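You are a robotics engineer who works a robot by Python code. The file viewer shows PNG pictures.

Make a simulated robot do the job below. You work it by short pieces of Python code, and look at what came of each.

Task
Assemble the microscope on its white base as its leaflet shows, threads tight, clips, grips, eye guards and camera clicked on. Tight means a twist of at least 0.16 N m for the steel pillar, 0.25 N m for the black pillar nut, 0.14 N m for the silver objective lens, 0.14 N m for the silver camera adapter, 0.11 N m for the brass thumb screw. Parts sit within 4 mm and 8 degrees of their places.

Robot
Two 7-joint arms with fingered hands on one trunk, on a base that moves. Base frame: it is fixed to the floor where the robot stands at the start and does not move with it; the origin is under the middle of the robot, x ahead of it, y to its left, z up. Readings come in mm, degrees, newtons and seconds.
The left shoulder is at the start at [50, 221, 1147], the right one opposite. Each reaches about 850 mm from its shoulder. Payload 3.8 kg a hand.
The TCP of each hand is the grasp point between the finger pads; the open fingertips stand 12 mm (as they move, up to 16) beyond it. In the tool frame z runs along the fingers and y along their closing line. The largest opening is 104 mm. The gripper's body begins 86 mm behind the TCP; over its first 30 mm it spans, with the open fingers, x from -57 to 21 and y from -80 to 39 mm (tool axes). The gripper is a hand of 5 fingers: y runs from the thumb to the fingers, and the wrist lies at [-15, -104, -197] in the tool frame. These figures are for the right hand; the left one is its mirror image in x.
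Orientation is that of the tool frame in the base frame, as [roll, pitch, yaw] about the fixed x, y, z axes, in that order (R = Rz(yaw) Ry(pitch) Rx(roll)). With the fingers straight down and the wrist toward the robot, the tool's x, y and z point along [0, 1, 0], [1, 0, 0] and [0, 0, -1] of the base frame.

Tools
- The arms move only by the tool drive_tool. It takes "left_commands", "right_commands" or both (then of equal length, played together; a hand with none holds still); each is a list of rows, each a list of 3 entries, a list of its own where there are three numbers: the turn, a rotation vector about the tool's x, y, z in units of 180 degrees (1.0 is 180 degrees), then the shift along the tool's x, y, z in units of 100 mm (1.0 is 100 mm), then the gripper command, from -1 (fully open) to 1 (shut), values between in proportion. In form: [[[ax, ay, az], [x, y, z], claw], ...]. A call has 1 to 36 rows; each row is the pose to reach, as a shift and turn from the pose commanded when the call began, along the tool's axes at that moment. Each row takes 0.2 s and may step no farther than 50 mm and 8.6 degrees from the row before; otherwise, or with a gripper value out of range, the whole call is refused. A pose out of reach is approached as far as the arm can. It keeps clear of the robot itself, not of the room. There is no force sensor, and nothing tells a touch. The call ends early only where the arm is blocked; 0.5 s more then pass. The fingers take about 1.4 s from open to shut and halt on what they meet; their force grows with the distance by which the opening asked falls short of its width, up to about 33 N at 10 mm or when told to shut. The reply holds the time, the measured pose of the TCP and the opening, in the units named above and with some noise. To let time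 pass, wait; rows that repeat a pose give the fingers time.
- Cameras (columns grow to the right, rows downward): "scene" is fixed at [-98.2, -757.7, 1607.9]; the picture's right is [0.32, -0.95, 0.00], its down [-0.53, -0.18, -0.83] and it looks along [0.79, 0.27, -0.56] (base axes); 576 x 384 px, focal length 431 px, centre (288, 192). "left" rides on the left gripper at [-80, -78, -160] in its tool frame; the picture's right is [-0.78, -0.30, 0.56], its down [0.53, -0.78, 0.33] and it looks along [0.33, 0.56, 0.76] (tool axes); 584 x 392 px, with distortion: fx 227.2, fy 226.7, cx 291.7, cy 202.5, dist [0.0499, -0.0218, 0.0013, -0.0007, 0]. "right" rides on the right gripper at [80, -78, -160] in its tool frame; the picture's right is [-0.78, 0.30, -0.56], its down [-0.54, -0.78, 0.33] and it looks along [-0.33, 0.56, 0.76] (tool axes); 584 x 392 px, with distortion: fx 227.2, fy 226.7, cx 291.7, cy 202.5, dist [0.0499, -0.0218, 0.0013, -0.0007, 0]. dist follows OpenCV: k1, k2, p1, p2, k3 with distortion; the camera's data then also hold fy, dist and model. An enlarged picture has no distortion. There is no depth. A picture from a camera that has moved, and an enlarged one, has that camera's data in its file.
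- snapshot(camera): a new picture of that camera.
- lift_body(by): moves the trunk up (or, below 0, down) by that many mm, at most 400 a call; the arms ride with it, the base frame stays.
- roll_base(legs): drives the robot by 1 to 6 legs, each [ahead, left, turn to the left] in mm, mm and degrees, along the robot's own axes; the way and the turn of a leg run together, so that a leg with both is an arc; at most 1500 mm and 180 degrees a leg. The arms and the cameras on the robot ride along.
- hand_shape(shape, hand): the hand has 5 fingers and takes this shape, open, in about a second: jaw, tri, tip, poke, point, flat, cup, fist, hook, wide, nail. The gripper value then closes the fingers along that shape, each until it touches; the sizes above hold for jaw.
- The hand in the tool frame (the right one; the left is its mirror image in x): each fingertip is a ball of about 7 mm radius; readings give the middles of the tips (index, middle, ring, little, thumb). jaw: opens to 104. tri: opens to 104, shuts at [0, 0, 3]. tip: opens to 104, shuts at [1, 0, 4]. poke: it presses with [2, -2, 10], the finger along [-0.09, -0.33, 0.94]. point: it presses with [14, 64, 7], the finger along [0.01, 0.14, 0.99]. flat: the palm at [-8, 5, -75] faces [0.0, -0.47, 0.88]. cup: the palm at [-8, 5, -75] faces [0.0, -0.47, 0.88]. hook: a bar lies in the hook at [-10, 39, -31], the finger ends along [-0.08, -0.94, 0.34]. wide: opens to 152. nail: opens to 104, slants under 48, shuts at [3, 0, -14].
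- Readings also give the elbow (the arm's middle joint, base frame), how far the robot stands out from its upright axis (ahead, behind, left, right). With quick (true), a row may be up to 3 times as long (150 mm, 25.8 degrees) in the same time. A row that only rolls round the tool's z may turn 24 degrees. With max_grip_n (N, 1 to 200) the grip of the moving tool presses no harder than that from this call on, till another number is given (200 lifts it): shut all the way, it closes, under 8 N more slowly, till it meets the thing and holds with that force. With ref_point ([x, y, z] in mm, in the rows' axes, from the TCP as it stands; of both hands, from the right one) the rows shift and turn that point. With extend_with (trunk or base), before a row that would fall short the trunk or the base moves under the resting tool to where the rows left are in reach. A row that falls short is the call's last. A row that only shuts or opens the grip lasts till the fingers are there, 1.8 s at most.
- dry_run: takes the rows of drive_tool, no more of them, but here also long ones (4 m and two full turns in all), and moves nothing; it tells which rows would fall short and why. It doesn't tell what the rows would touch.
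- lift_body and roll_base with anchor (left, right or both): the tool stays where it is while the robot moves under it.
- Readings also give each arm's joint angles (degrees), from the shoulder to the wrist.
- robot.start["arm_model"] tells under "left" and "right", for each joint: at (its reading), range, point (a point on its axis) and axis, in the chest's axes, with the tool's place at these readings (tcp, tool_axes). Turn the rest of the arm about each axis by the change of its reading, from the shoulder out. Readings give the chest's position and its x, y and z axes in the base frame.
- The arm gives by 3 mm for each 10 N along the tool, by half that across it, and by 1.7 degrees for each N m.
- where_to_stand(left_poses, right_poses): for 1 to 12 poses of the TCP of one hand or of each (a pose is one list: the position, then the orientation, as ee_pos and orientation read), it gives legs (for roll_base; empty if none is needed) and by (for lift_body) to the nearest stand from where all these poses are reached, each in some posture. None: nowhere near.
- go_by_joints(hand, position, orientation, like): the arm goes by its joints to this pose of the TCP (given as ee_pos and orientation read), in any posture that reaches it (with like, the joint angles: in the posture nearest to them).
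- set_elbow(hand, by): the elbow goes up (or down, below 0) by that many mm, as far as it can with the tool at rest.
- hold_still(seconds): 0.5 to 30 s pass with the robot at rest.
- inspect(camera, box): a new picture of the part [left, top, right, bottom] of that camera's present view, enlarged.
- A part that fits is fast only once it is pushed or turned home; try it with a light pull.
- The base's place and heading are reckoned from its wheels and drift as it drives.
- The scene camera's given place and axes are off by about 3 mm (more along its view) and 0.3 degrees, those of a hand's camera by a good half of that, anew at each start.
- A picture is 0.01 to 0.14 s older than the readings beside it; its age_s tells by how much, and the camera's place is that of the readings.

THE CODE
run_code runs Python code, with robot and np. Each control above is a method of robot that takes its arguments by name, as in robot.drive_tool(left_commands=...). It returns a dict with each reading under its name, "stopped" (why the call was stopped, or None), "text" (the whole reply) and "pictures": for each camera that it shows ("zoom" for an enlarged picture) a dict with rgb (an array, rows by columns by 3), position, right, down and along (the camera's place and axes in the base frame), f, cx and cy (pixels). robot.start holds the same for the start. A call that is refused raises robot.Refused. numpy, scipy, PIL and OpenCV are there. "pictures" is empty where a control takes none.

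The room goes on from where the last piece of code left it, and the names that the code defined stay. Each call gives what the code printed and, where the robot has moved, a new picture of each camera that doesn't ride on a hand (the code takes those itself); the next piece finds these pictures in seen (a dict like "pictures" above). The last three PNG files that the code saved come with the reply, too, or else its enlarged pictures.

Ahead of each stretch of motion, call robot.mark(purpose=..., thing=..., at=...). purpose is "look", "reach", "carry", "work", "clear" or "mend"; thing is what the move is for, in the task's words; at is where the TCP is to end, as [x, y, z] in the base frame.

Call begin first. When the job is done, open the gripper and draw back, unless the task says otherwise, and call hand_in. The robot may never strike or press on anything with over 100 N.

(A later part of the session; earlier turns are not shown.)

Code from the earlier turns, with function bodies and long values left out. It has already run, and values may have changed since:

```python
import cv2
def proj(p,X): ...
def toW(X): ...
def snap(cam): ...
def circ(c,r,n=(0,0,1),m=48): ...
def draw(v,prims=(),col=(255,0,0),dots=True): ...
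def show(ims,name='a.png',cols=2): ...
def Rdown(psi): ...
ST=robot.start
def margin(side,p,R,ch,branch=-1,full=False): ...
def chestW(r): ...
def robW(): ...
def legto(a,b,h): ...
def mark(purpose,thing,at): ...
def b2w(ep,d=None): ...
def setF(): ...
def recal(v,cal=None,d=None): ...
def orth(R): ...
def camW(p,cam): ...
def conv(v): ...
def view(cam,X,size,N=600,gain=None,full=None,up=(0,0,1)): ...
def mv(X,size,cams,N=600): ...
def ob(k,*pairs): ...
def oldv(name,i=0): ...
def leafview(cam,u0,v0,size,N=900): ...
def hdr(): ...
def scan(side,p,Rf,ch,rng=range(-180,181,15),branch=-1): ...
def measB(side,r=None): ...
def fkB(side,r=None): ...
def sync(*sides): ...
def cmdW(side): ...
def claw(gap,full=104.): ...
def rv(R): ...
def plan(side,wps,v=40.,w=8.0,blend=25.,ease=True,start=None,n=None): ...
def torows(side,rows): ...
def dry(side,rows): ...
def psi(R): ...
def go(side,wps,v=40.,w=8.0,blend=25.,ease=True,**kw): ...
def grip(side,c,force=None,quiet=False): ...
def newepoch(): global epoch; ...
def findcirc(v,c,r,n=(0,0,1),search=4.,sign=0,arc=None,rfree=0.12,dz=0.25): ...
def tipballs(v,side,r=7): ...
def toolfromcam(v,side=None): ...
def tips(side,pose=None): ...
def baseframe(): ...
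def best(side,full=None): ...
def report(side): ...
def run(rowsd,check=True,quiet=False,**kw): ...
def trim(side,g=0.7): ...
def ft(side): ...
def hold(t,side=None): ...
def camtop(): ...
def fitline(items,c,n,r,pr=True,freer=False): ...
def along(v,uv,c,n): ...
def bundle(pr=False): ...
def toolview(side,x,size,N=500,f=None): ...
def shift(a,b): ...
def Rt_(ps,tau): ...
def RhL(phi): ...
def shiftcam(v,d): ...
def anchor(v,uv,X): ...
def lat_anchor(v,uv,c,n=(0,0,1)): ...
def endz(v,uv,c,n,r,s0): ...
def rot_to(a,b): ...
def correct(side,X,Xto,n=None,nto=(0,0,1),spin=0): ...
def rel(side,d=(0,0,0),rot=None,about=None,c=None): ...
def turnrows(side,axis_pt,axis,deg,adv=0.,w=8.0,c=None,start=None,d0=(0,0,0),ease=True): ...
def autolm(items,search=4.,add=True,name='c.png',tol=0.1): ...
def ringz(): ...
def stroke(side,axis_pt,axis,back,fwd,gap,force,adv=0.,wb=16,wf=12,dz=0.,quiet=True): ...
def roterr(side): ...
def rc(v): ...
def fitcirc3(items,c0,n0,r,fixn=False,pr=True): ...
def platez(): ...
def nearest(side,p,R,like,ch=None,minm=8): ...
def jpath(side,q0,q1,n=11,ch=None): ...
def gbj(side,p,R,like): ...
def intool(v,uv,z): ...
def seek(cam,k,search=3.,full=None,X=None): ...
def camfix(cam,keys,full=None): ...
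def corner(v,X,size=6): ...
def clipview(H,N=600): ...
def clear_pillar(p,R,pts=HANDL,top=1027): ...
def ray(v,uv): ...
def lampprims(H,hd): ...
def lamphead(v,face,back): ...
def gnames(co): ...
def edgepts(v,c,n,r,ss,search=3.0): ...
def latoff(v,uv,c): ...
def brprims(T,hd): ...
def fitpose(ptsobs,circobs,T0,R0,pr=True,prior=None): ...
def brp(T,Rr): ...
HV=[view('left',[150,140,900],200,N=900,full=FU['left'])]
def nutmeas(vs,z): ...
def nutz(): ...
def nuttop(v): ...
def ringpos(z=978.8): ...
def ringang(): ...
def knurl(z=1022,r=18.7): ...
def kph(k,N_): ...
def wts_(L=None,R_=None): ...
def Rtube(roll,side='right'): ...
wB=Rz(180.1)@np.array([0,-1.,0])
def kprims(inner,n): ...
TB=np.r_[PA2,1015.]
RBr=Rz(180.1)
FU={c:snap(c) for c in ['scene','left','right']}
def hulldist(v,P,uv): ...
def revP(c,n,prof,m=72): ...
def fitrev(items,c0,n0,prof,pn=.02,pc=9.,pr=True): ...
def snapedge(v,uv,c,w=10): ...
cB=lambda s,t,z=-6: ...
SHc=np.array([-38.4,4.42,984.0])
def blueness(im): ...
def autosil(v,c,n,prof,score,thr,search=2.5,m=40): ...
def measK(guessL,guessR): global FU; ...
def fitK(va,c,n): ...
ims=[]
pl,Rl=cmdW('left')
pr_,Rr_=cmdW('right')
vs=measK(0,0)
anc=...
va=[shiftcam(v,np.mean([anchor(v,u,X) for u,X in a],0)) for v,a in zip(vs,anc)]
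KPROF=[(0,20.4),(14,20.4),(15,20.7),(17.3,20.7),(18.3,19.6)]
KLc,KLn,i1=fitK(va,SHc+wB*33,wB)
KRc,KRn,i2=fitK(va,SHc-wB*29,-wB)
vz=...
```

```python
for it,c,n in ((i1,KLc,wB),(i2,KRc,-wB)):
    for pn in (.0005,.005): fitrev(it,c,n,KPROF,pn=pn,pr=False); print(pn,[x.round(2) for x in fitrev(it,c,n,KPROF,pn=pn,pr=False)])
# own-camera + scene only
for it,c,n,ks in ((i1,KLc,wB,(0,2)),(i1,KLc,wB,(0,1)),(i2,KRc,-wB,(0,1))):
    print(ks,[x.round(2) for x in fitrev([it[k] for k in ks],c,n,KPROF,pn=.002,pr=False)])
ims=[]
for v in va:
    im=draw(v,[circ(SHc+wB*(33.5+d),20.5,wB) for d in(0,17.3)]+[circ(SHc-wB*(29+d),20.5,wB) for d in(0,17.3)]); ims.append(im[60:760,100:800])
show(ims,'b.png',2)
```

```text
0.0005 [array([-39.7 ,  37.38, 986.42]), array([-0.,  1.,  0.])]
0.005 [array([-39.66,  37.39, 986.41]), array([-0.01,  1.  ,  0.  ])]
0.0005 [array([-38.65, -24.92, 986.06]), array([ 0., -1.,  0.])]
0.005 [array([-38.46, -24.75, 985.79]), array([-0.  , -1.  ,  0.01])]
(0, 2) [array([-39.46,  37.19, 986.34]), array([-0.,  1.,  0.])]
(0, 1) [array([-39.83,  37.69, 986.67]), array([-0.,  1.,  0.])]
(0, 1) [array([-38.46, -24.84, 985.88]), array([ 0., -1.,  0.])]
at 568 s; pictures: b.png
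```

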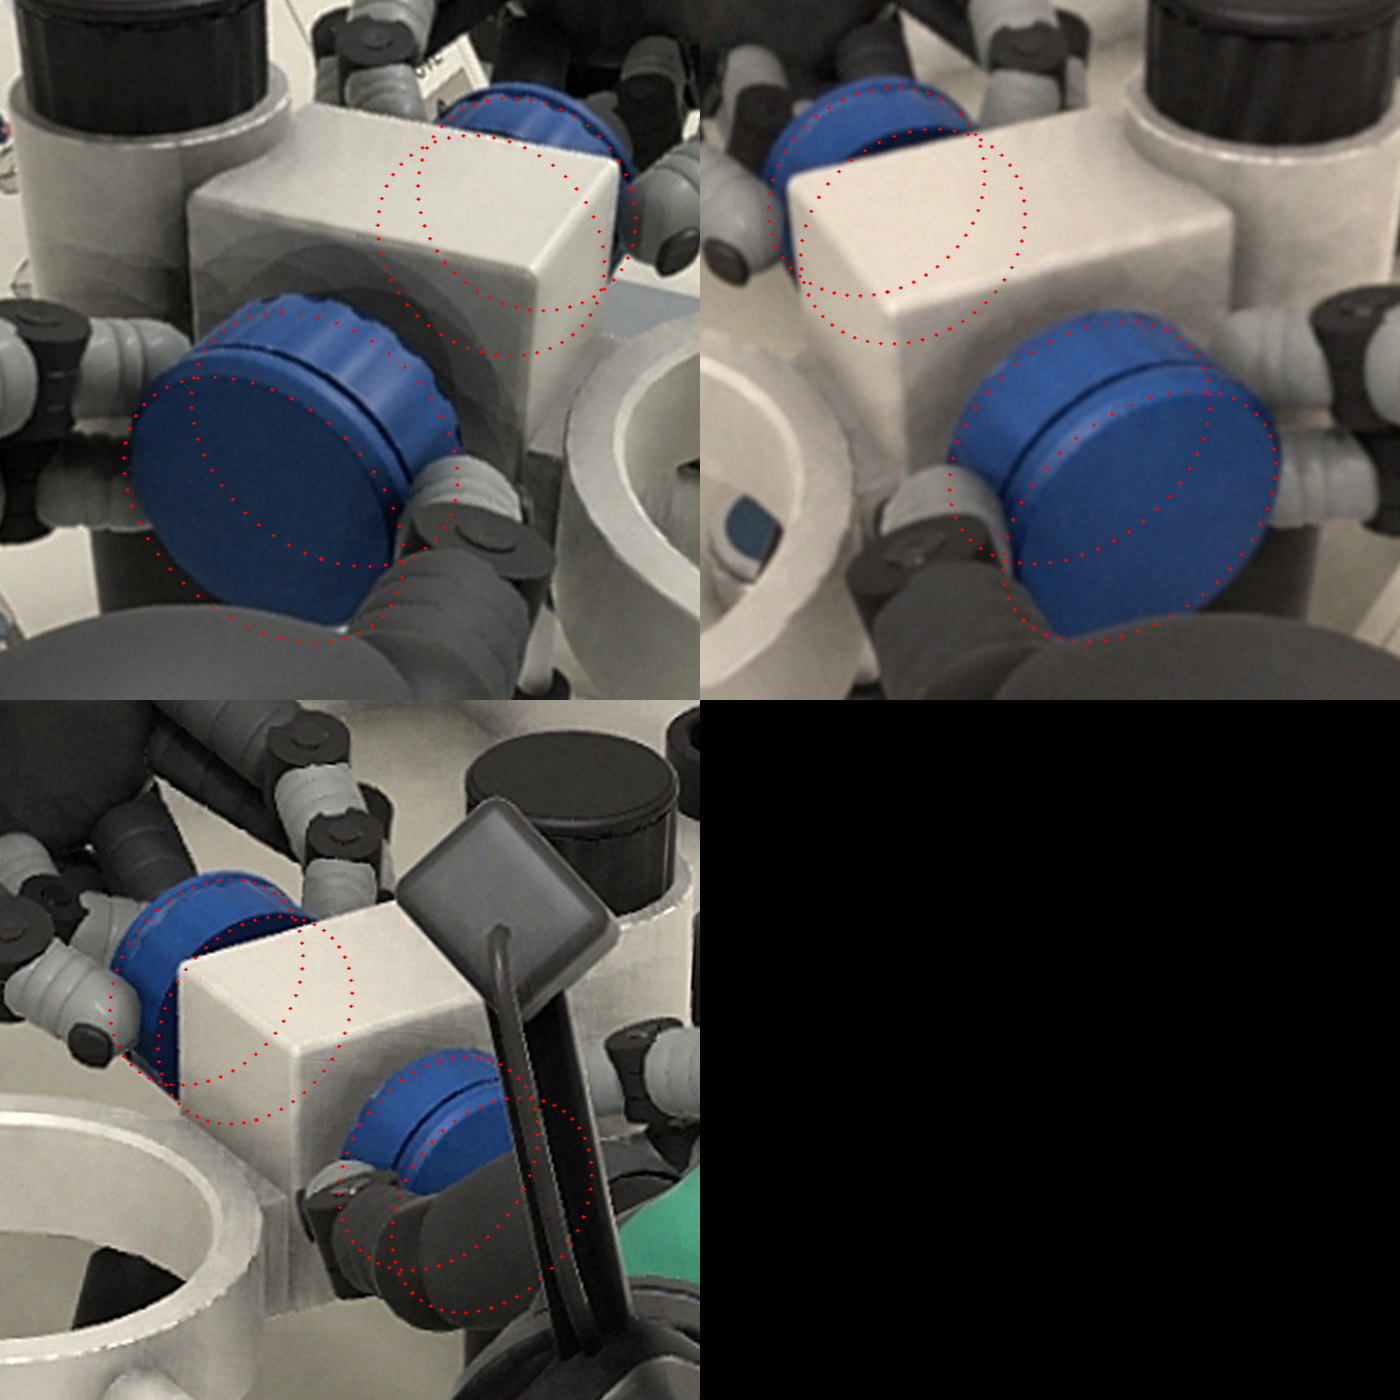

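```python
pl,Rl=cmdW('left')
go('left',[(pl+wB*3.5,Rl,None),(pl+wB*3.0+[1.2,0,-1.2],Rl,None),(pl+[1.2,0,-1.2],Rl,None)],v=[3,1,1.5],blend=0)
print(ft('left'))
vs=measK(0,0)
def autoanchor(v,vold,Xs,hw=45,sr=30):
    """match patches round the points Xs from the anchored view vold"""
    sh=[]
    for X in Xs:
        u0=proj(vold,X); u1=proj(v,X); a=np.round(u0).astype(int); b=np.round(u1).astype(int)
        T=vold['rgb'][a[1]-hw//2:a[1]+hw,a[0]-hw//2:a[0]+hw//2]; I=v['rgb'][b[1]-hw//2-sr:b[1]+hw+sr,b[0]-hw//2-sr:b[0]+hw//2+sr]
        m=cv2.matchTemplate(I,T,cv2.TM_CCOEFF_NORMED); _,mx,_,loc=cv2.minMaxLoc(m); uv=b+np.array(loc)-sr+(u0-a)
        if mx>.8: sh.append(anchor(v,uv,X))
    return shiftcam(v,np.mean(sh,0))
AX_=[[cB(69.7,-19),cB(17.7,-19)],[cB(69.7,19),cB(17.7,19)],[cB(69.7,19),cB(69.7,-19)]]
va0=va; va=[autoanchor(v,vo,X) for v,vo,X in zip(vs,va0,AX_)]
def fitK(va,c,n):
    for s_ in (3.5,2.0,1.5):
        it=[(v,autosil(v,c,n,KPROF,blueness,0.12,search=s_)) for v in va]; it=[i for i in it if len(i[1])]
        c,_=fitrev(it,c,n,KPROF,pr=False,pn=.003)
    print([len(i[1]) for i in it],c.round(2),np.round([np.abs(hulldist(v,revP(c,n,KPROF),u)).mean() for v,u in it],2)); return c
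KLc=fitK(va,SHc+wB*30.5+[0,0,1.5],wB); KRc=fitK(va,SHc-wB*29+[0,0,1.5],-wB); print(ringang()[0])
show([draw(v,[circ(KLc+d*wB,20.5,wB) for d in(0,17.3)]+[circ(KRc-d*wB,20.5,wB) for d in(0,17.3)])[60:760,100:800] for v in va],'b.png',2)
```

```text
left t=569.9 cmd [-37.61  47.43 982.97] psi 0.1 | read [1.89 1.94 2.03] cam [0.78 1.23 0.34] fk [2.85 2.25 0.45] rot [-0.05  0.03  0.  ] gap 33.2 q [14.9, 41.1, 30.4, 80.6, 108.4, -87.7, 9.7] [' [70.0, -100.0]']
[ -9.2  20.1   4.    8.5  21.9   4.4  25.1  -4.  -64.6  -0.6 -26.8   3.5]
[41, 13, 17] [-39.46  34.23 986.09] [0.47 0.75 0.44]
[5, 34, 12] [-38.52 -25.43 985.98] [0.12 0.4  0.29]
[-111.76    4.27]
at 570 s; pictures: scene, b.png
```

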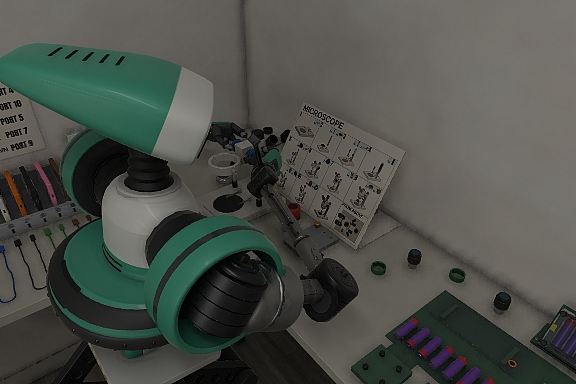

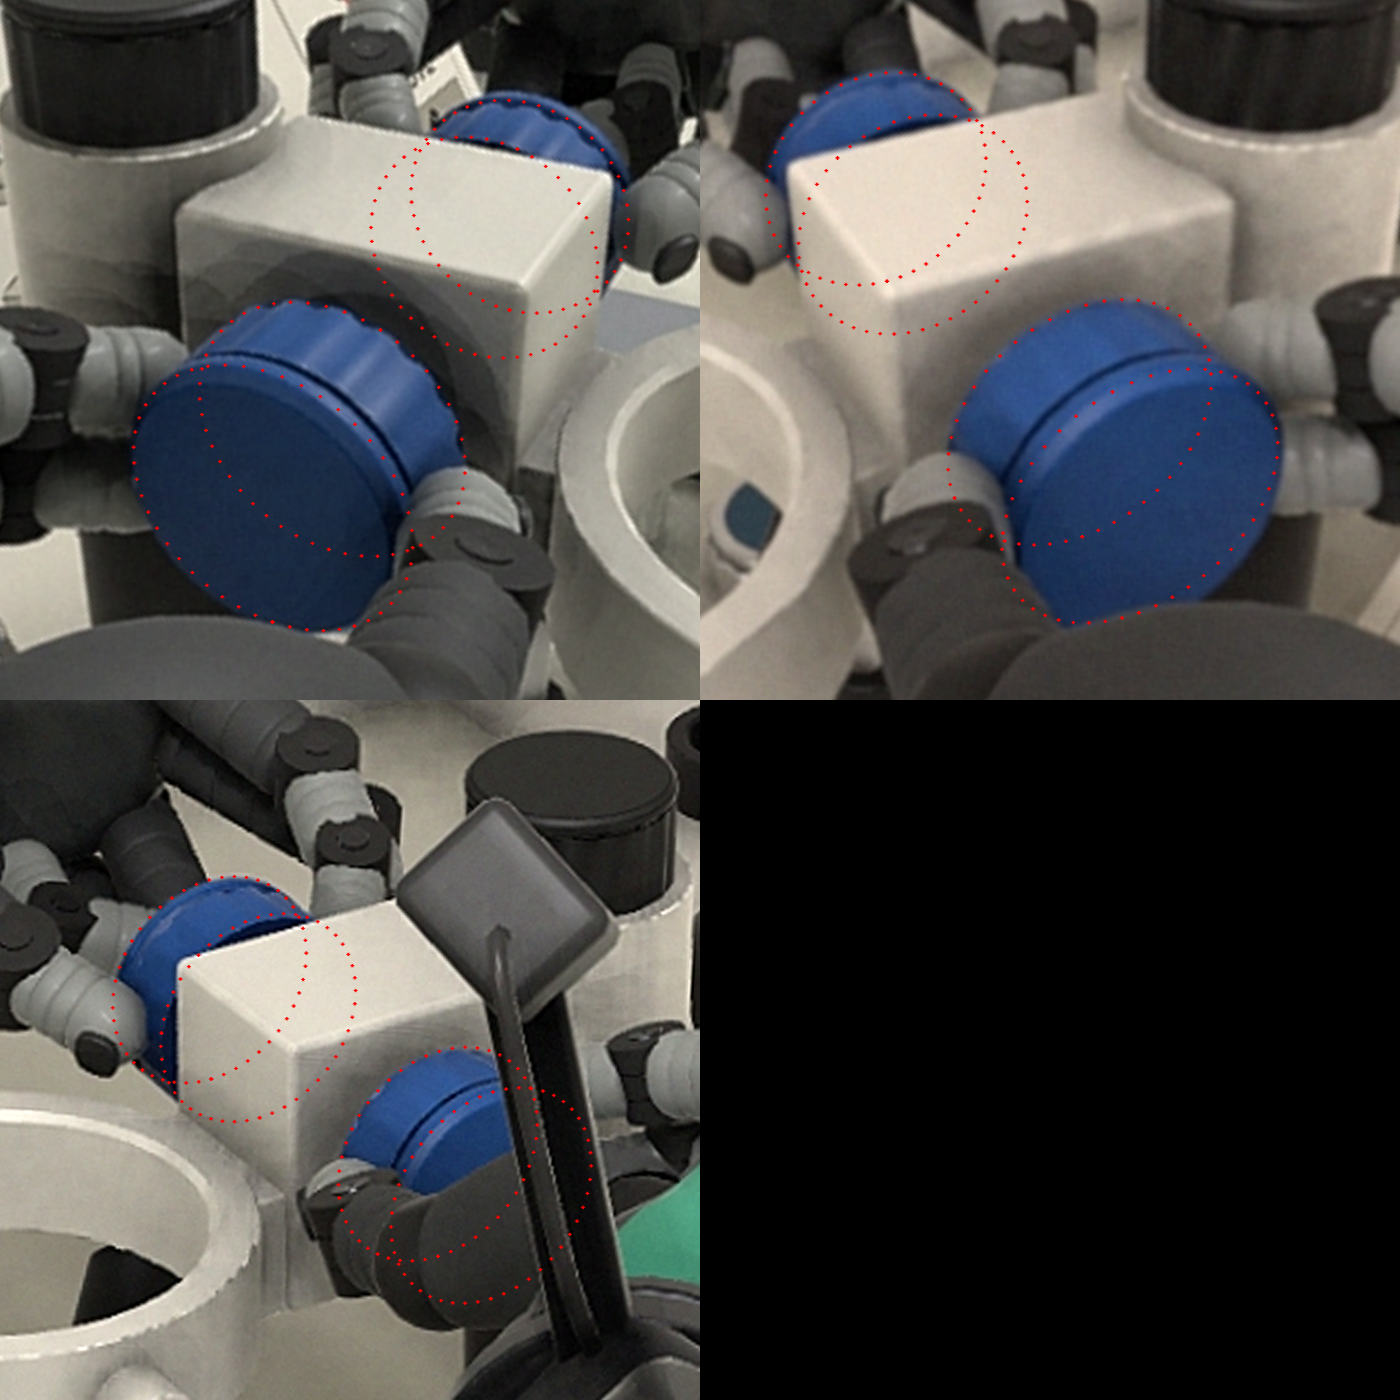

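```python
def pushboth(dl,dr,n=4):
    pl,Rl=cmdW('left'); pr_,Rr_=cmdW('right')
    run({'left':plan('left',[(pl-wB*dl,Rl,None)],n=n),'right':plan('right',[(pr_+wB*dr,Rr_,None)],n=n)})
def stateK(wl,wr):
    global va,vs
    vs=measK(0,0); va=[autoanchor(v,vo,X) for v,vo,X in zip(vs,va0,AX_)]
    a=fitK(va,np.array([-39.3,4.42+wl,986.]),wB); b=fitK(va,np.array([-38.6,4.42-wr,986.]),-wB)
    print('w left',round(a[1]-4.42,1),'w right',round(4.42-b[1],1),'ring',ringang()[0],ft('left')[[0,1,3,4,9,10,11]],ft('right')[[0,1,3,4,9,10,11]])
    show([draw(v,[circ(a+d*wB,20.5,wB) for d in(0,17.3)]+[circ(b-d*wB,20.5,wB) for d in(0,17.3)])[60:760,100:800] for v in va],'b.png',2)
    return a[1]-4.42,4.42-b[1]
pushboth(5,5); stateK(26,26)
```

```text
left t=571.2 cmd [-37.6   42.43 982.97] psi 0.1 | read [1.46 1.26 1.63] cam [ 1.7  -0.43  1.63] fk [2.49 1.62 0.01] rot [-0.   -0.02  0.08] gap 32.8 q [14.3, 40.5, 30.5, 81.9, 108.2, -87.2, 10.2] [' [70.0, -100.0]']
right t=571.2 cmd [-38.34 -35.41 987.65] psi 1.0 | read [ 0.28 -1.3   1.25] cam [ 2.21 -1.41  2.52] fk [2.01 0.25 0.79] rot [-0.27 -0.19 -0.01] gap 33.4 q [59.7, -1.0, -73.4, 90.0, 3.4, -39.7, 126.1] [' [130.0, -130.0]']
[39, 11, 15] [-39.59  28.94 986.23] [0.51 0.59 0.45]
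[2, 34, 11] [-38.11 -20.01 985.34] [0.36 0.39 0.2 ]
w left 24.5 w right 24.4 ring [-111.86    4.27] [ -9.2  20.1   8.5  21.9  -2.2 -27.1   2.6] [  8.9  23.8  -9.1  25.2  -0.2 -24.8   3.3]
at 571 s; pictures: scene, b.png
```

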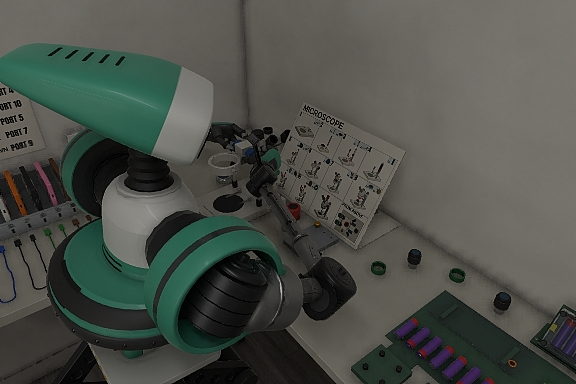

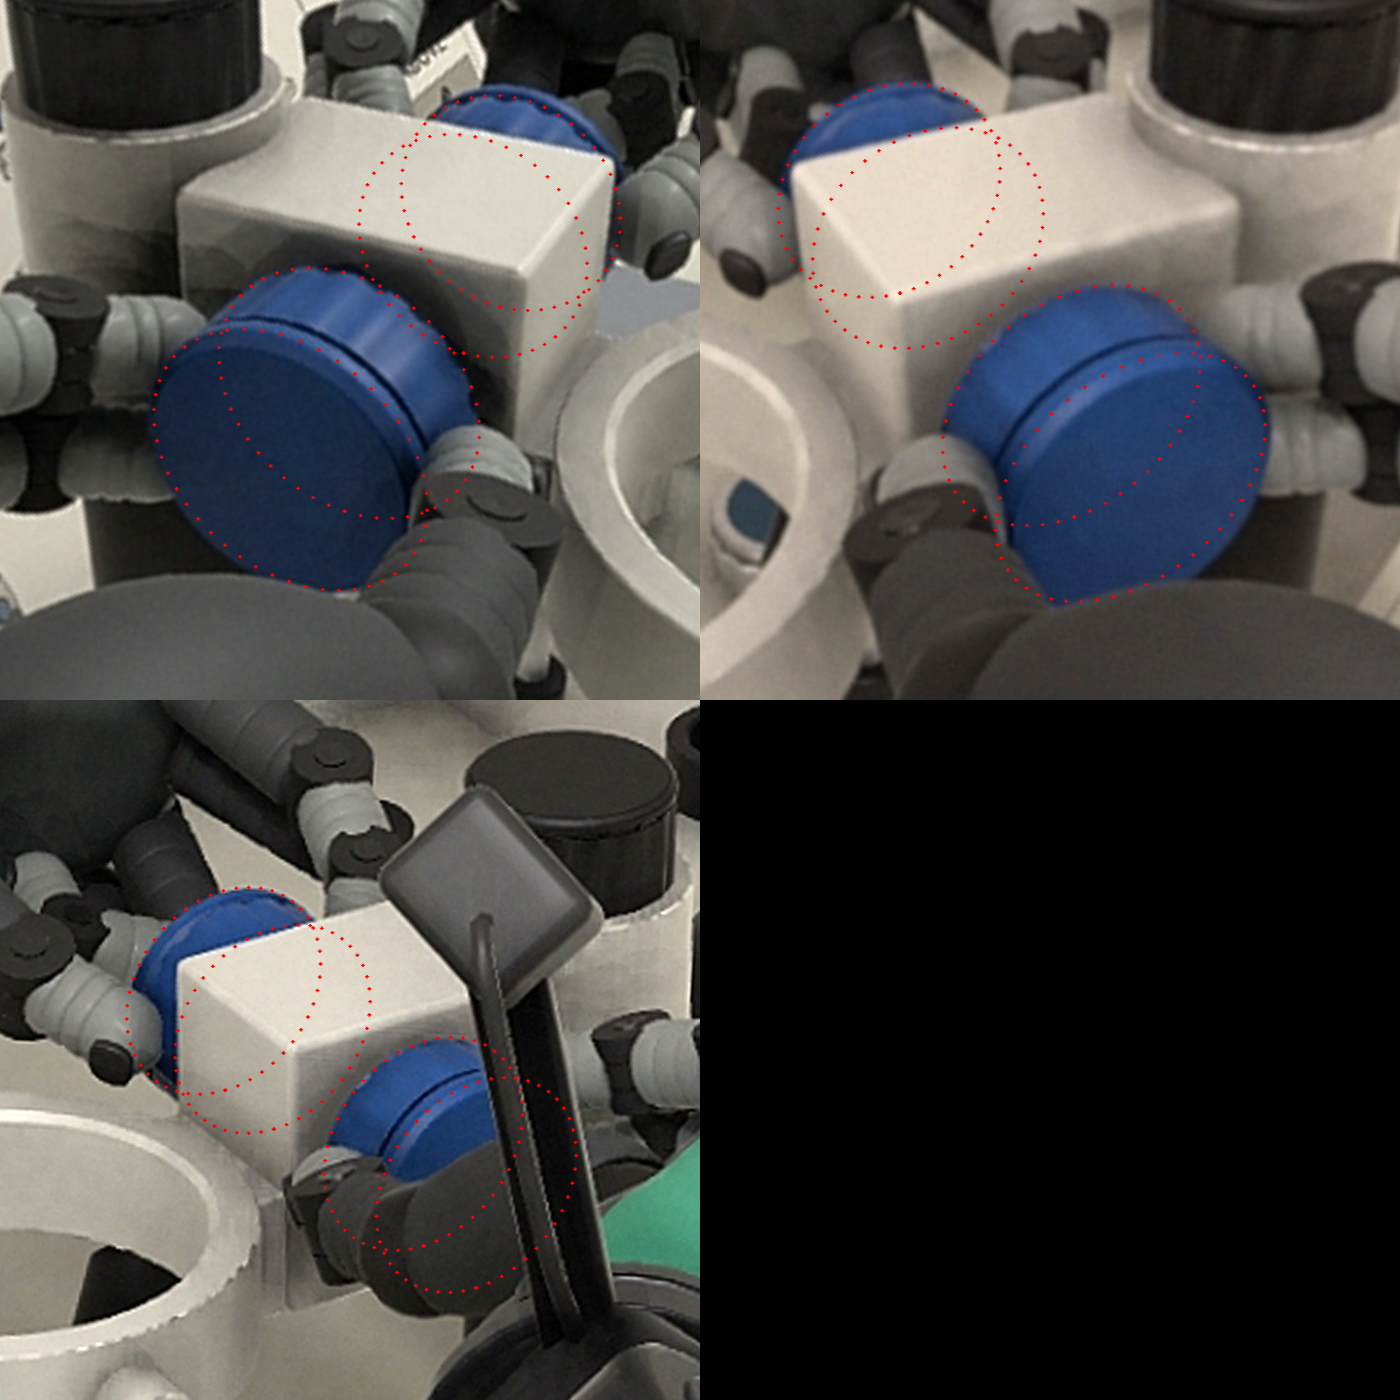

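```python
pushboth(6.5,6.5,n=5); print(stateK(22.5,22.5))
```

```text
left t=572.5 cmd [-37.59  35.93 982.97] psi 0.1 | read [2.28 5.07 1.93] cam [1.85 4.59 2.57] fk [2.92 6.25 1.43] rot [-0.04 -0.13  0.26] gap 32.8 q [14.1, 40.3, 30.6, 82.7, 108.0, -86.7, 10.7] [' [70.0, -110.0]']
right t=572.5 cmd [-38.35 -28.91 987.65] psi 1.0 | read [ 0.44 -3.86  0.65] cam [ 1.41 -3.39  2.67] fk [ 1.18 -2.26  0.59] rot [-0.15 -0.19 -0.26] gap 34.7 q [62.8, -0.9, -76.3, 89.3, 2.8, -39.6, 130.8] [' [130.0, -110.0]']
[39, 10, 15] [-39.73  27.5  986.51] [0.54 0.72 0.5 ]
[2, 33, 11] [-38.38 -18.61 985.55] [0.15 0.36 0.16]
w left 23.1 w right 23.0 ring [-111.56    4.53] [ -7.9  20.7   8.7  21.1   0.5 -28.2   2.9] [  7.9  22.8  -7.9  23.8  -0.2 -24.8   3.3]
(np.float64(23.080717311686698), np.float64(23.03284079383708))
at 573 s; pictures: scene, b.png
```

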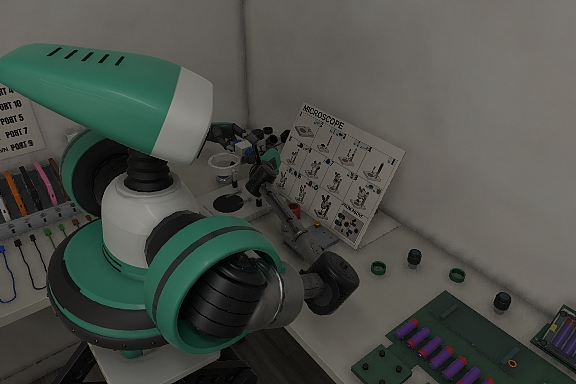

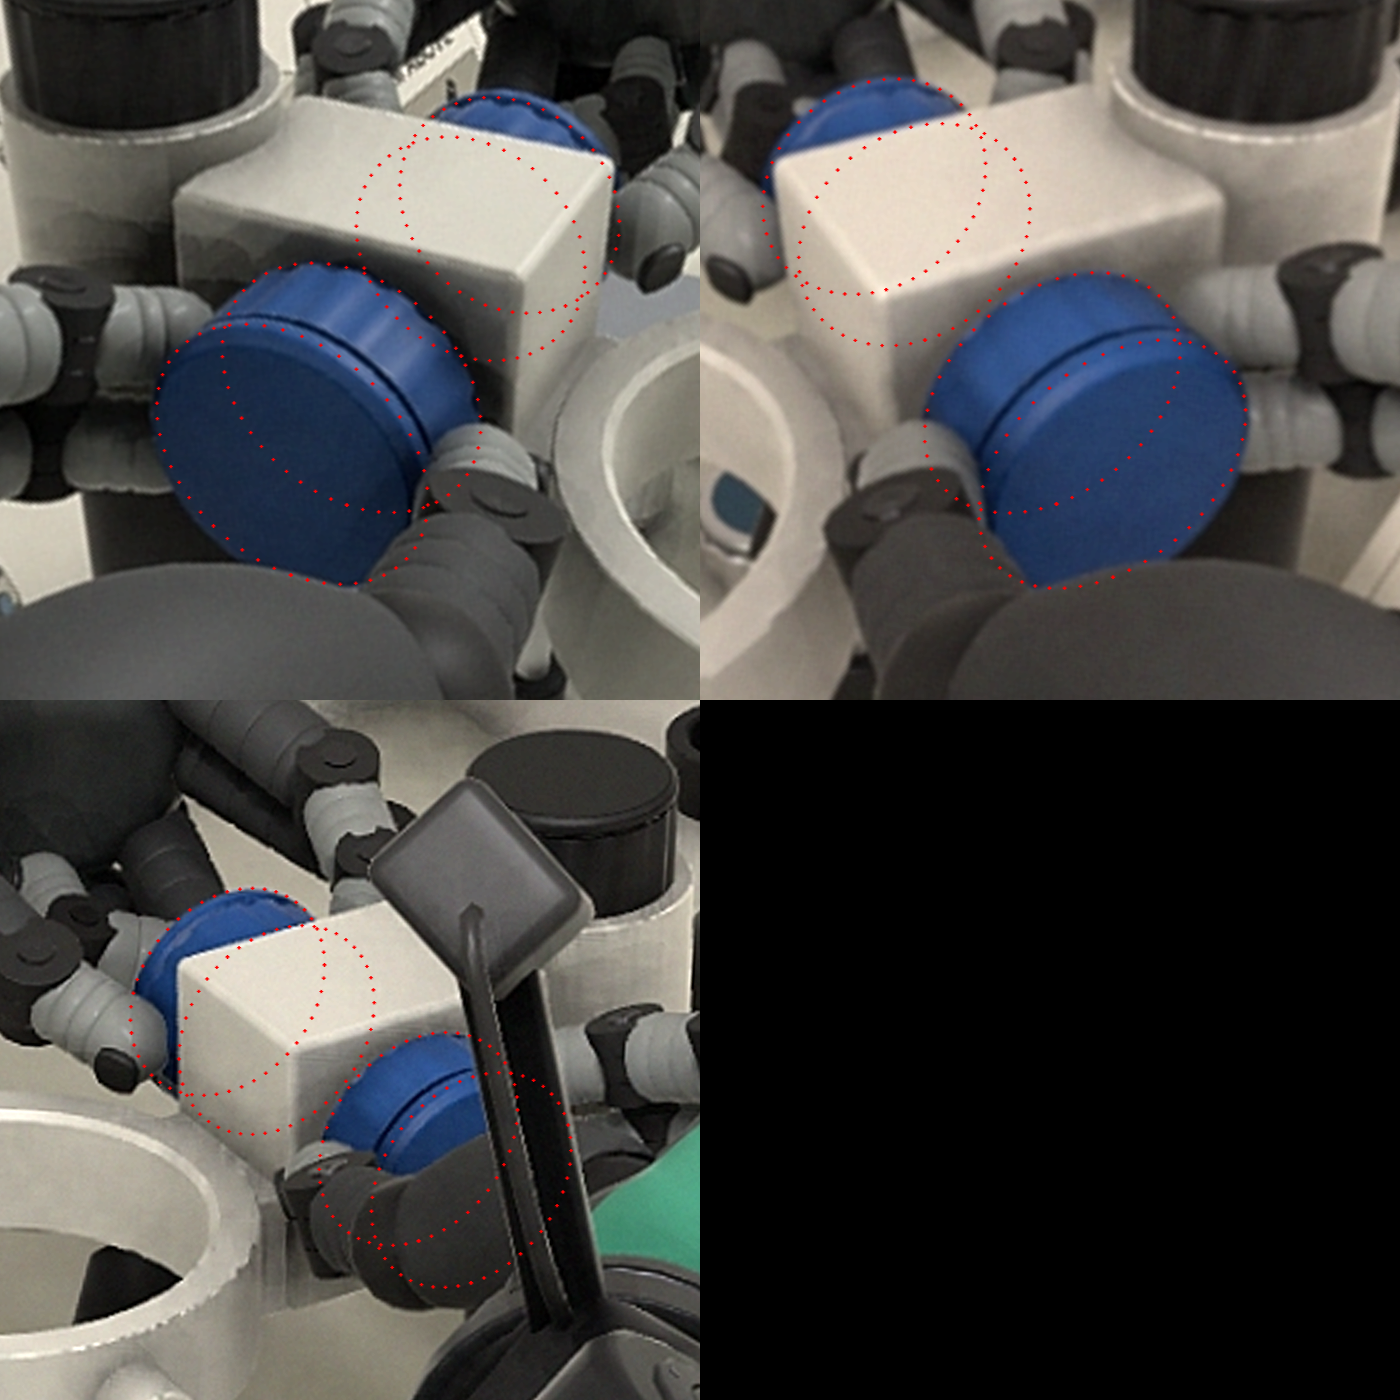

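```python
pushboth(2.0,3.0,n=3); print(stateK(22.5,22.5))
```

```text
left t=573.5 cmd [-37.59  33.93 982.97] psi 0.1 | read [2.16 6.51 2.03] cam [1.58 7.61 1.76] fk [2.76 7.57 3.56] rot [ 0.08 -0.04  0.35] gap 33.4 q [14.0, 40.2, 30.6, 82.7, 107.9, -86.6, 10.6] [' [70.0, -110.0]']
right t=573.5 cmd [-38.36 -25.91 987.65] psi 1.0 | read [-0.33 -6.42  1.45] cam [ 2.82 -6.75  1.28] fk [ 2.2  -5.03  2.41] rot [-0.33 -0.11 -0.38] gap 34.9 q [64.3, -0.8, -77.7, 88.8, 2.8, -39.5, 133.0] [' [120.0, -70.0]']
[37, 10, 14] [-39.56  27.28 986.56] [0.46 0.7  0.47]
[2, 31, 11] [-38.38 -18.79 985.52] [0.11 0.33 0.12]
w left 22.9 w right 23.2 ring [-111.51    4.56] [ -8.8  21.1   8.7  21.1   0.5 -28.2   2.9] [  8.1  21.8  -7.1  24.6  -0.5 -26.2   3.3]
(np.float64(22.857930172113328), np.float64(23.209111123736825))
at 574 s; pictures: scene, b.png
```

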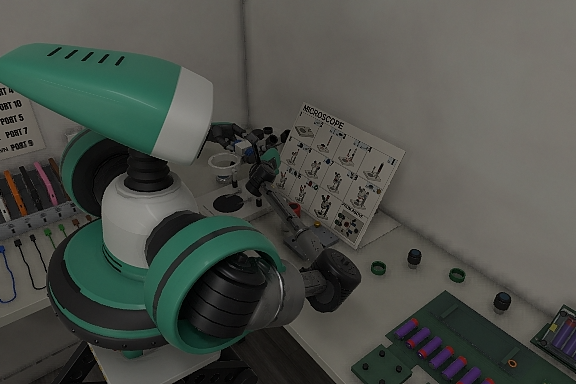

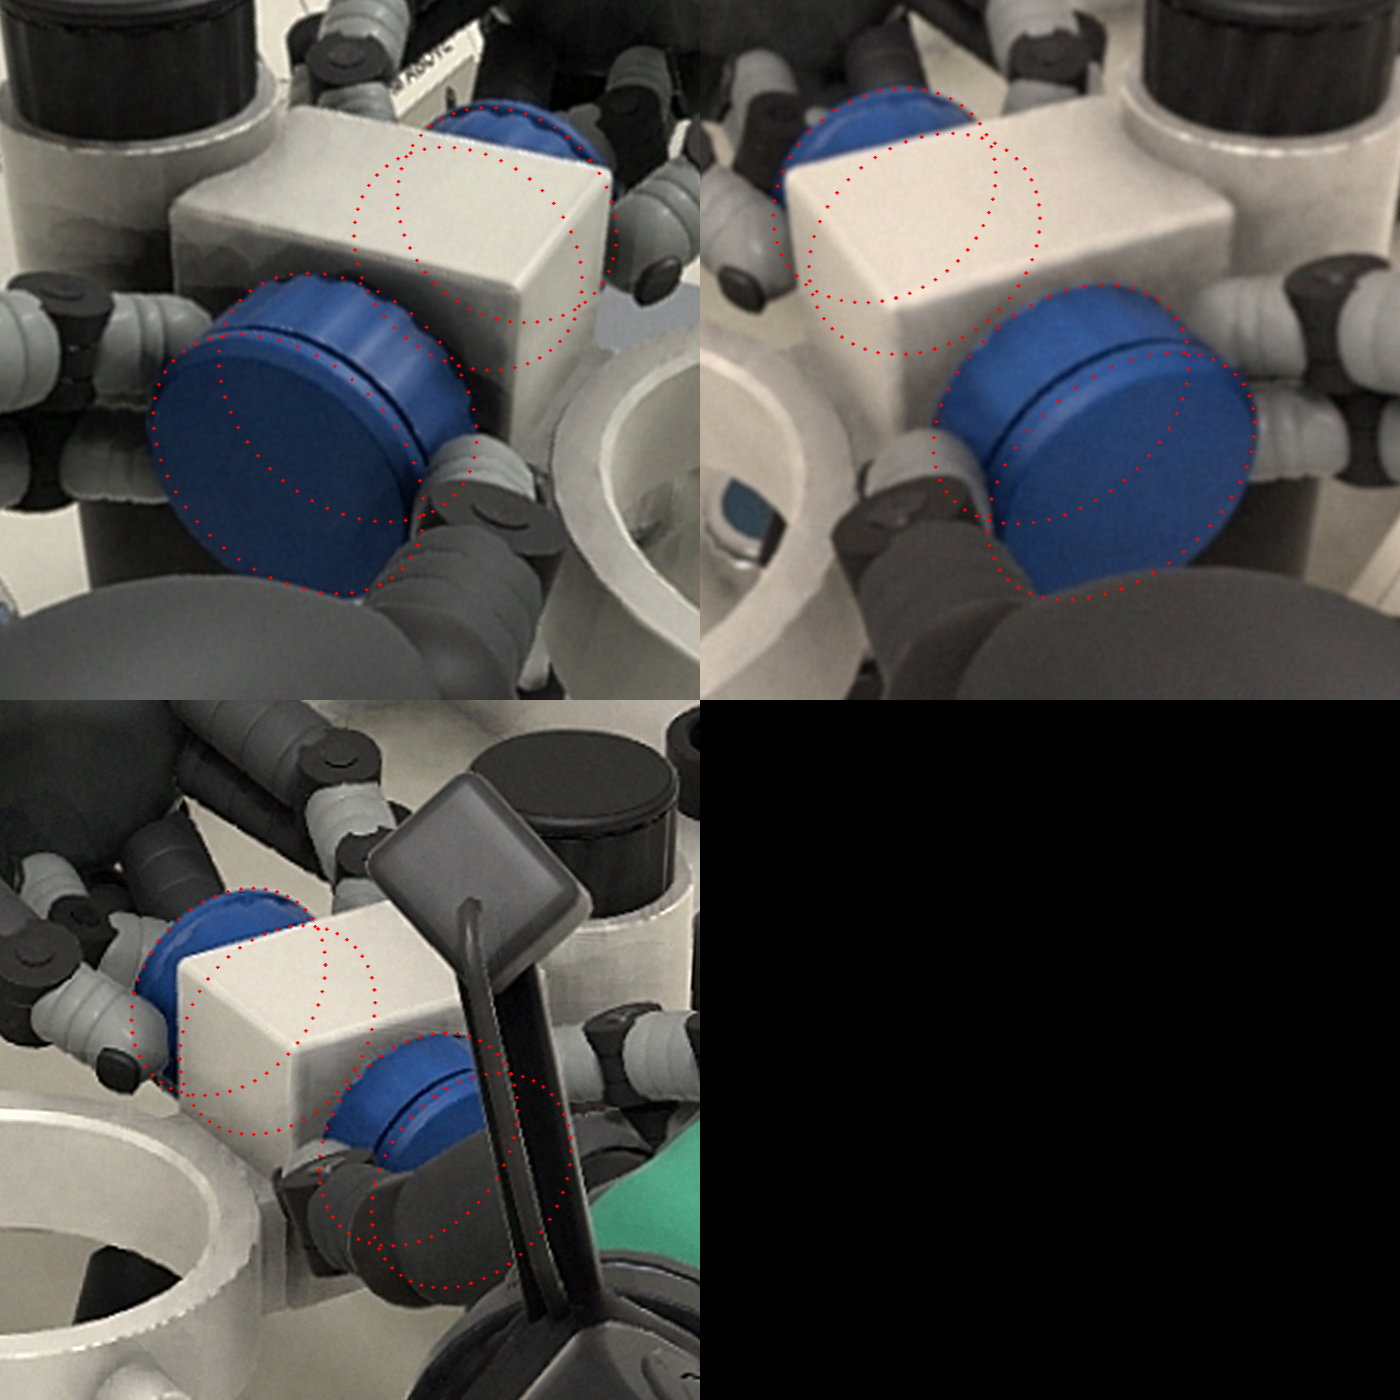

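```python
pushboth(-9.2,-9.5,n=5); print(stateK(23.5,23.5))
```

```text
left t=574.9 cmd [-37.6   43.13 982.97] psi 0.1 | read [ 2.21 -1.11  0.53] cam [ 0.32 -0.31  2.23] fk [ 1.63 -1.89  2.53] rot [-0.16 -0.27  0.16] gap 33.4 q [14.1, 40.3, 30.6, 82.3, 108.1, -87.0, 10.2] [' [70.0, -100.0]']
right t=574.9 cmd [-38.34 -35.41 987.65] psi 1.0 | read [1.18 1.33 0.65] cam [2.39 0.34 0.38] fk [-0.25  0.78  2.24] rot [-0.17 -0.28 -0.05] gap 33.7 q [63.8, -0.2, -77.5, 89.7, 2.6, -39.3, 132.7] [' [130.0, -130.0]']
[41, 11, 15] [-39.75  28.05 986.2 ] [0.66 0.52 0.39]
[2, 35, 12] [-38.46 -18.82 985.67] [0.18 0.3  0.2 ]
w left 23.6 w right 23.2 ring [-111.65    4.53] [ -9.   20.8   7.9  20.6  -1.6 -27.2   2.7] [  7.8  23.1  -7.9  24.5   1.1 -25.    3.9]
(np.float64(23.627816924999003), np.float64(23.242116907155292))
at 575 s; pictures: scene, b.png
```

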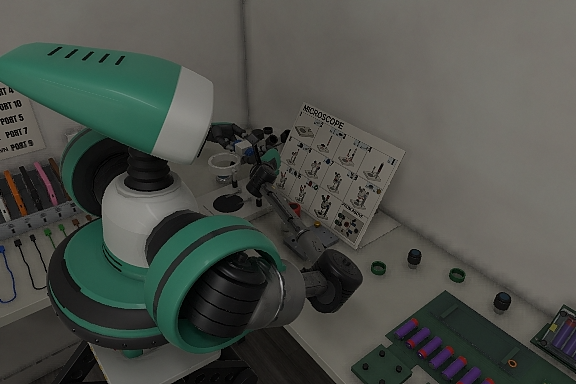

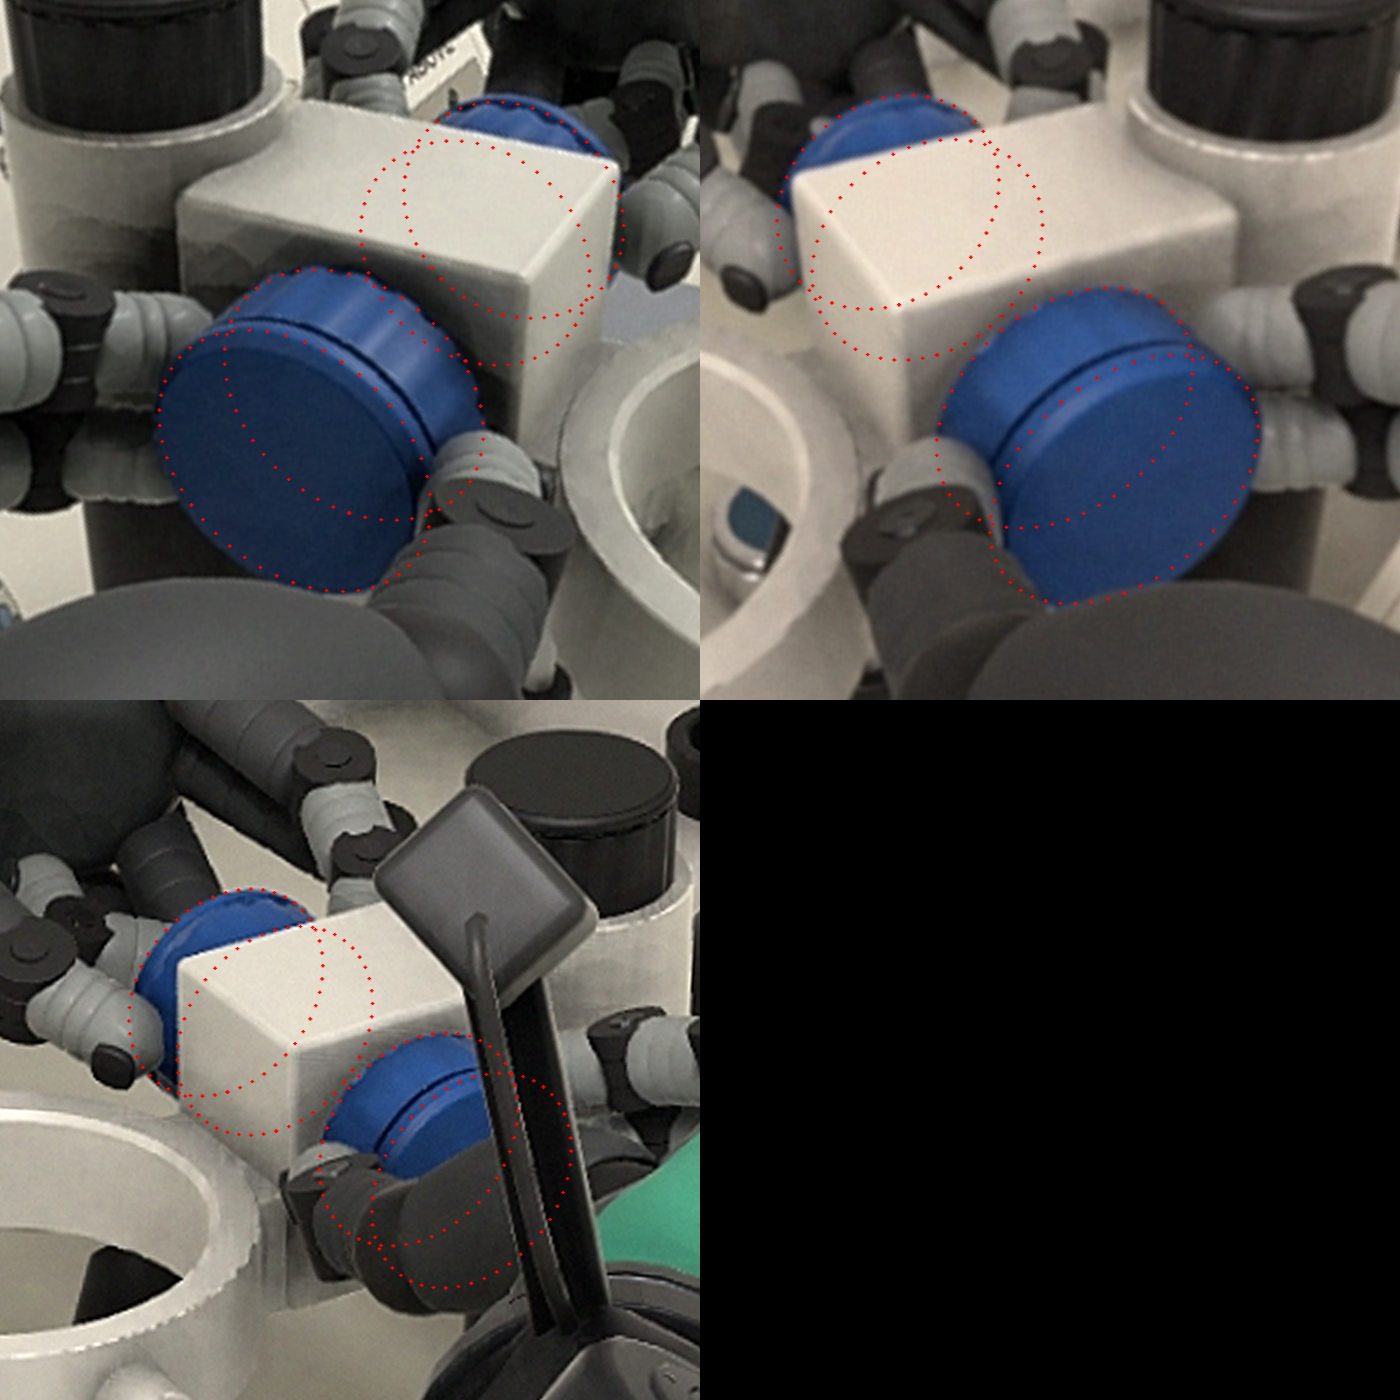

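```python
pushboth(-2.0,-2.0,n=2); print(stateK(23.5,23.5))
```

```text
left t=575.6 cmd [-37.61  45.13 982.97] psi 0.1 | read [ 2.1  -2.58  0.43] cam [ 1.61 -2.41  0.65] fk [ 1.62 -3.2   2.67] rot [-0.14 -0.22 -0.02] gap 33.0 q [14.3, 40.3, 30.6, 81.9, 108.2, -87.2, 10.0] [' [70.0, -100.0]']
right t=575.6 cmd [-38.34 -37.41 987.65] psi 1.0 | read [0.92 3.17 0.65] cam [2.1  2.18 0.44] fk [0.04 2.52 2.55] rot [-0.14 -0.36  0.03] gap 33.9 q [63.8, -0.2, -77.5, 89.6, 2.5, -39.1, 132.7] [' [130.0, -130.0]']
[41, 10, 15] [-39.6   27.81 986.1 ] [0.57 0.56 0.38]
[3, 36, 12] [-38.47 -18.81 985.54] [0.06 0.32 0.12]
w left 23.4 w right 23.2 ring [-111.67    4.52] [ -9.   20.8   8.7  21.7  -1.6 -27.2   2.7] [  9.5  23.1  -9.   24.8   1.1 -25.    3.9]
(np.float64(23.386952101199164), np.float64(23.234106594073708))
at 576 s; pictures: scene, b.png
```

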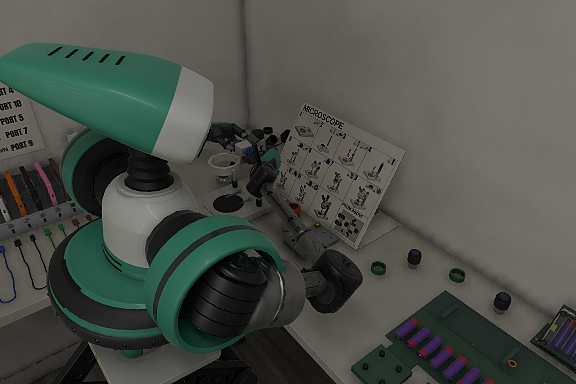

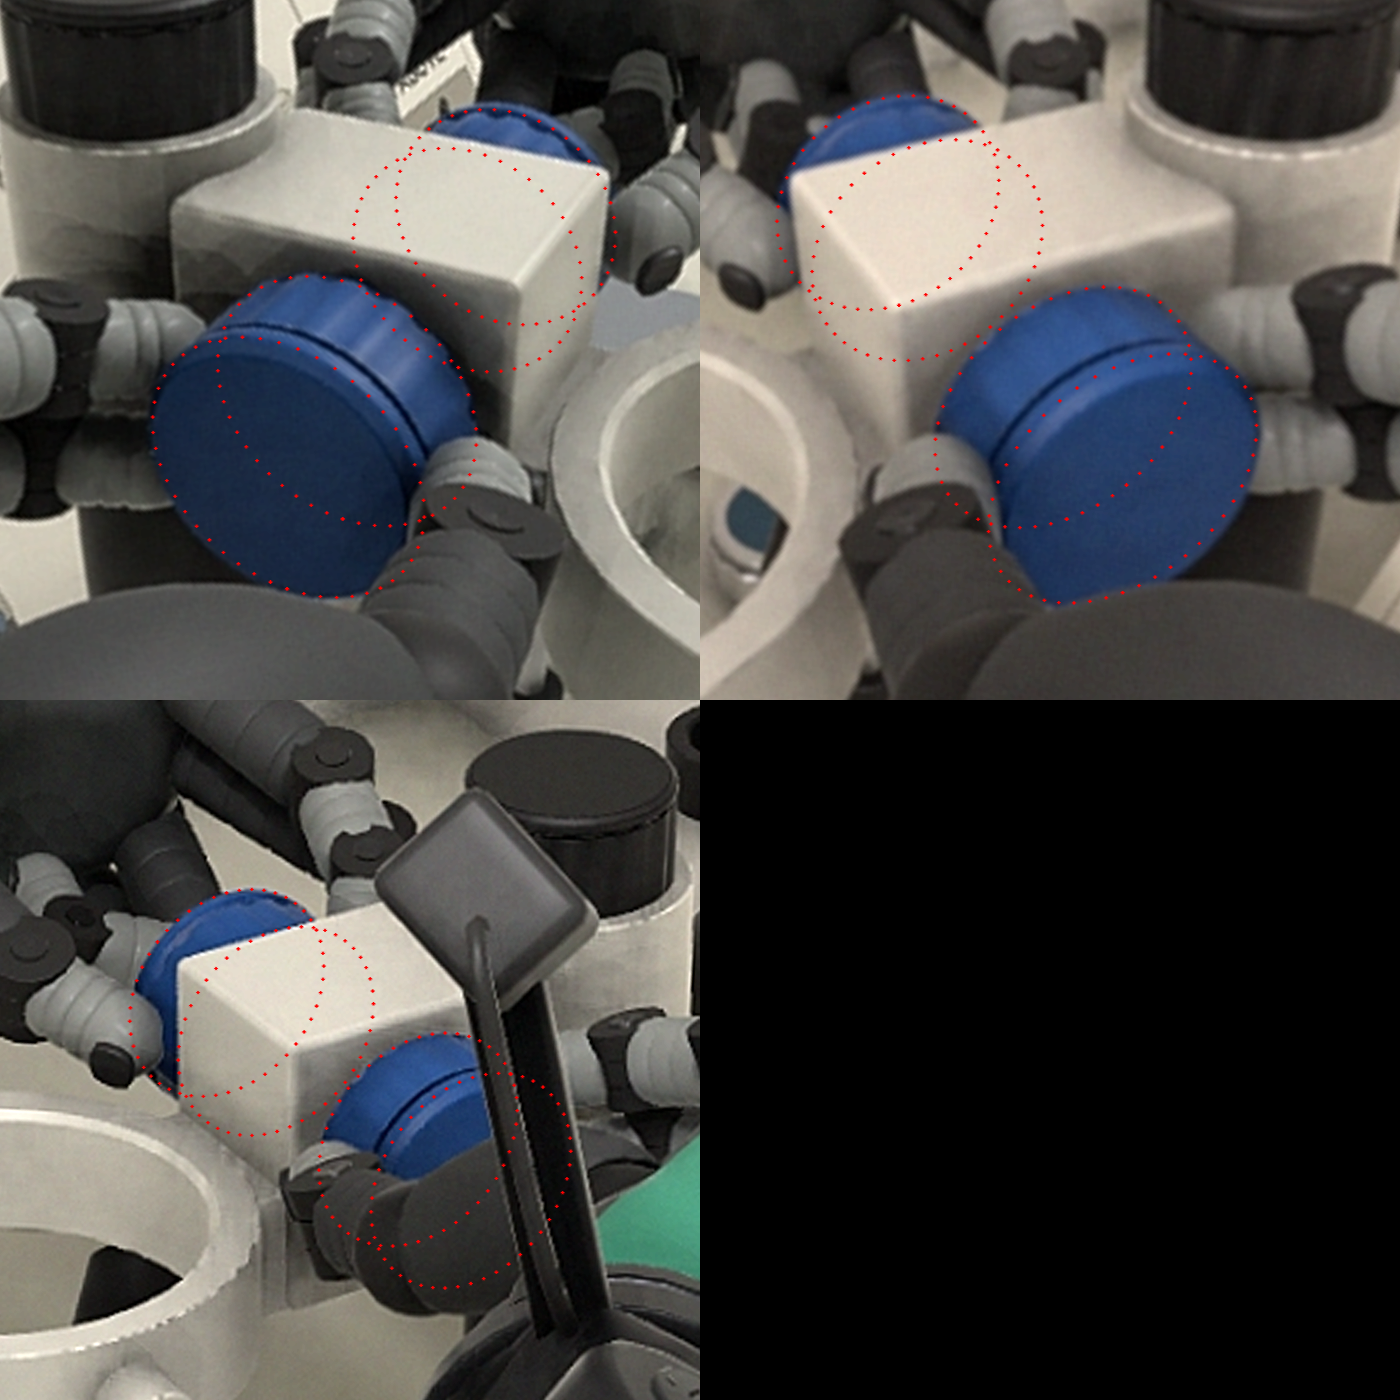

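```python
pl,Rl=cmdW('left'); pr_,Rr_=cmdW('right')
mark('clear','blue grips',pl+wB*50)
a0=[(pl-wB*2.5,Rl,1.),(pl-wB*2.5,Rl,claw(51))]; b0=[(pr_+wB*2.5,Rr_,1.),(pr_+wB*2.5,Rr_,claw(51))]
a0+=plan('left',[(pl-Rl[:,2]*50,Rl,claw(56))],start=a0[-1],n=4); b0+=plan('right',[(pr_-Rr_[:,2]*85,Rr_,claw(54))],start=b0[-1],n=4)
run({'left':a0,'right':b0})
pH=np.array([140,152,1015.]); RH=Rdown(0)
print(margin('left',pH,RH,chestW(ST),full=True))
rows=plan('left',[(np.array([10,140,1045.]),Rt_(0,45),claw(80)),(np.array([100,155,1040.]),Rt_(0,10),claw(104)),(pH,RH,claw(104))],v=[35,35,22],w=8.2,blend=30)
print(dry('left',rows))
mark('reach','head',pH)
run({'left':rows}); print(toW(ST['left_elbow']))
FU={c:snap(c) for c in ['scene','left','right']}
HV+=mv(np.array([152,140,900.]),210,['left','scene','right'],N=900)
show(HV,'b.png',2)
```

```text
left t=578.0 cmd [-37.69  93.43 995.92] psi 0.1 | read [ 2.64 -0.62  0.28] cam [ 2.3  -1.52 -1.24] fk [ 1.78 -1.04  0.47] rot [ 0.03  0.01 -0.04] gap 55.2 q [20.7, 46.0, 29.4, 69.6, 109.6, -92.6, 6.2] [' [50.0, -90.0]']
right t=578.0 cmd [ -36.86 -118.41 1013.39] psi 1.0 | read [1.13 0.87 0.21] cam [2.   1.01 0.8 ] fk [ 0.53 -0.24  1.97] rot [-0.16 -0.18 -0.04] gap 52.4 q [66.0, 15.9, -75.7, 106.6, 10.1, -41.3, 130.9] [' [130.0, -350.0]']
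(np.float64(51.571916030130126), array([100.05,  59.42, -81.28,  53.57,  89.49, -62.48,  -8.12]), array([-282.31,   96.69, 1162.79]))
every row is in reach
left fingertips at the last pose, as now bent (base frame): [[1200.0, -274.0, 1010.0], [1211.0, -260.0, 1010.0], [1185.0, -223.0, 1070.0], [1190.0, -213.0, 1077.0], [1147.0, -228.0, 1012.0]]
left t=581.0 cmd [ 140.  152. 1015.] psi 0.0 | read [ 3.95 -0.98 -0.4 ] cam [ 3.79 -1.94  0.5 ] fk [ 4.23 -1.37  1.86] rot [ 0.03 -0.02 -0.33] gap 100.1 q [76.0, 47.1, -25.7, 51.9, 54.6, -78.2, -14.3] [' [20.0, -90.0]']
[-255.41   64.13 1097.8 ]
at 581 s; pictures: scene, b.png
```

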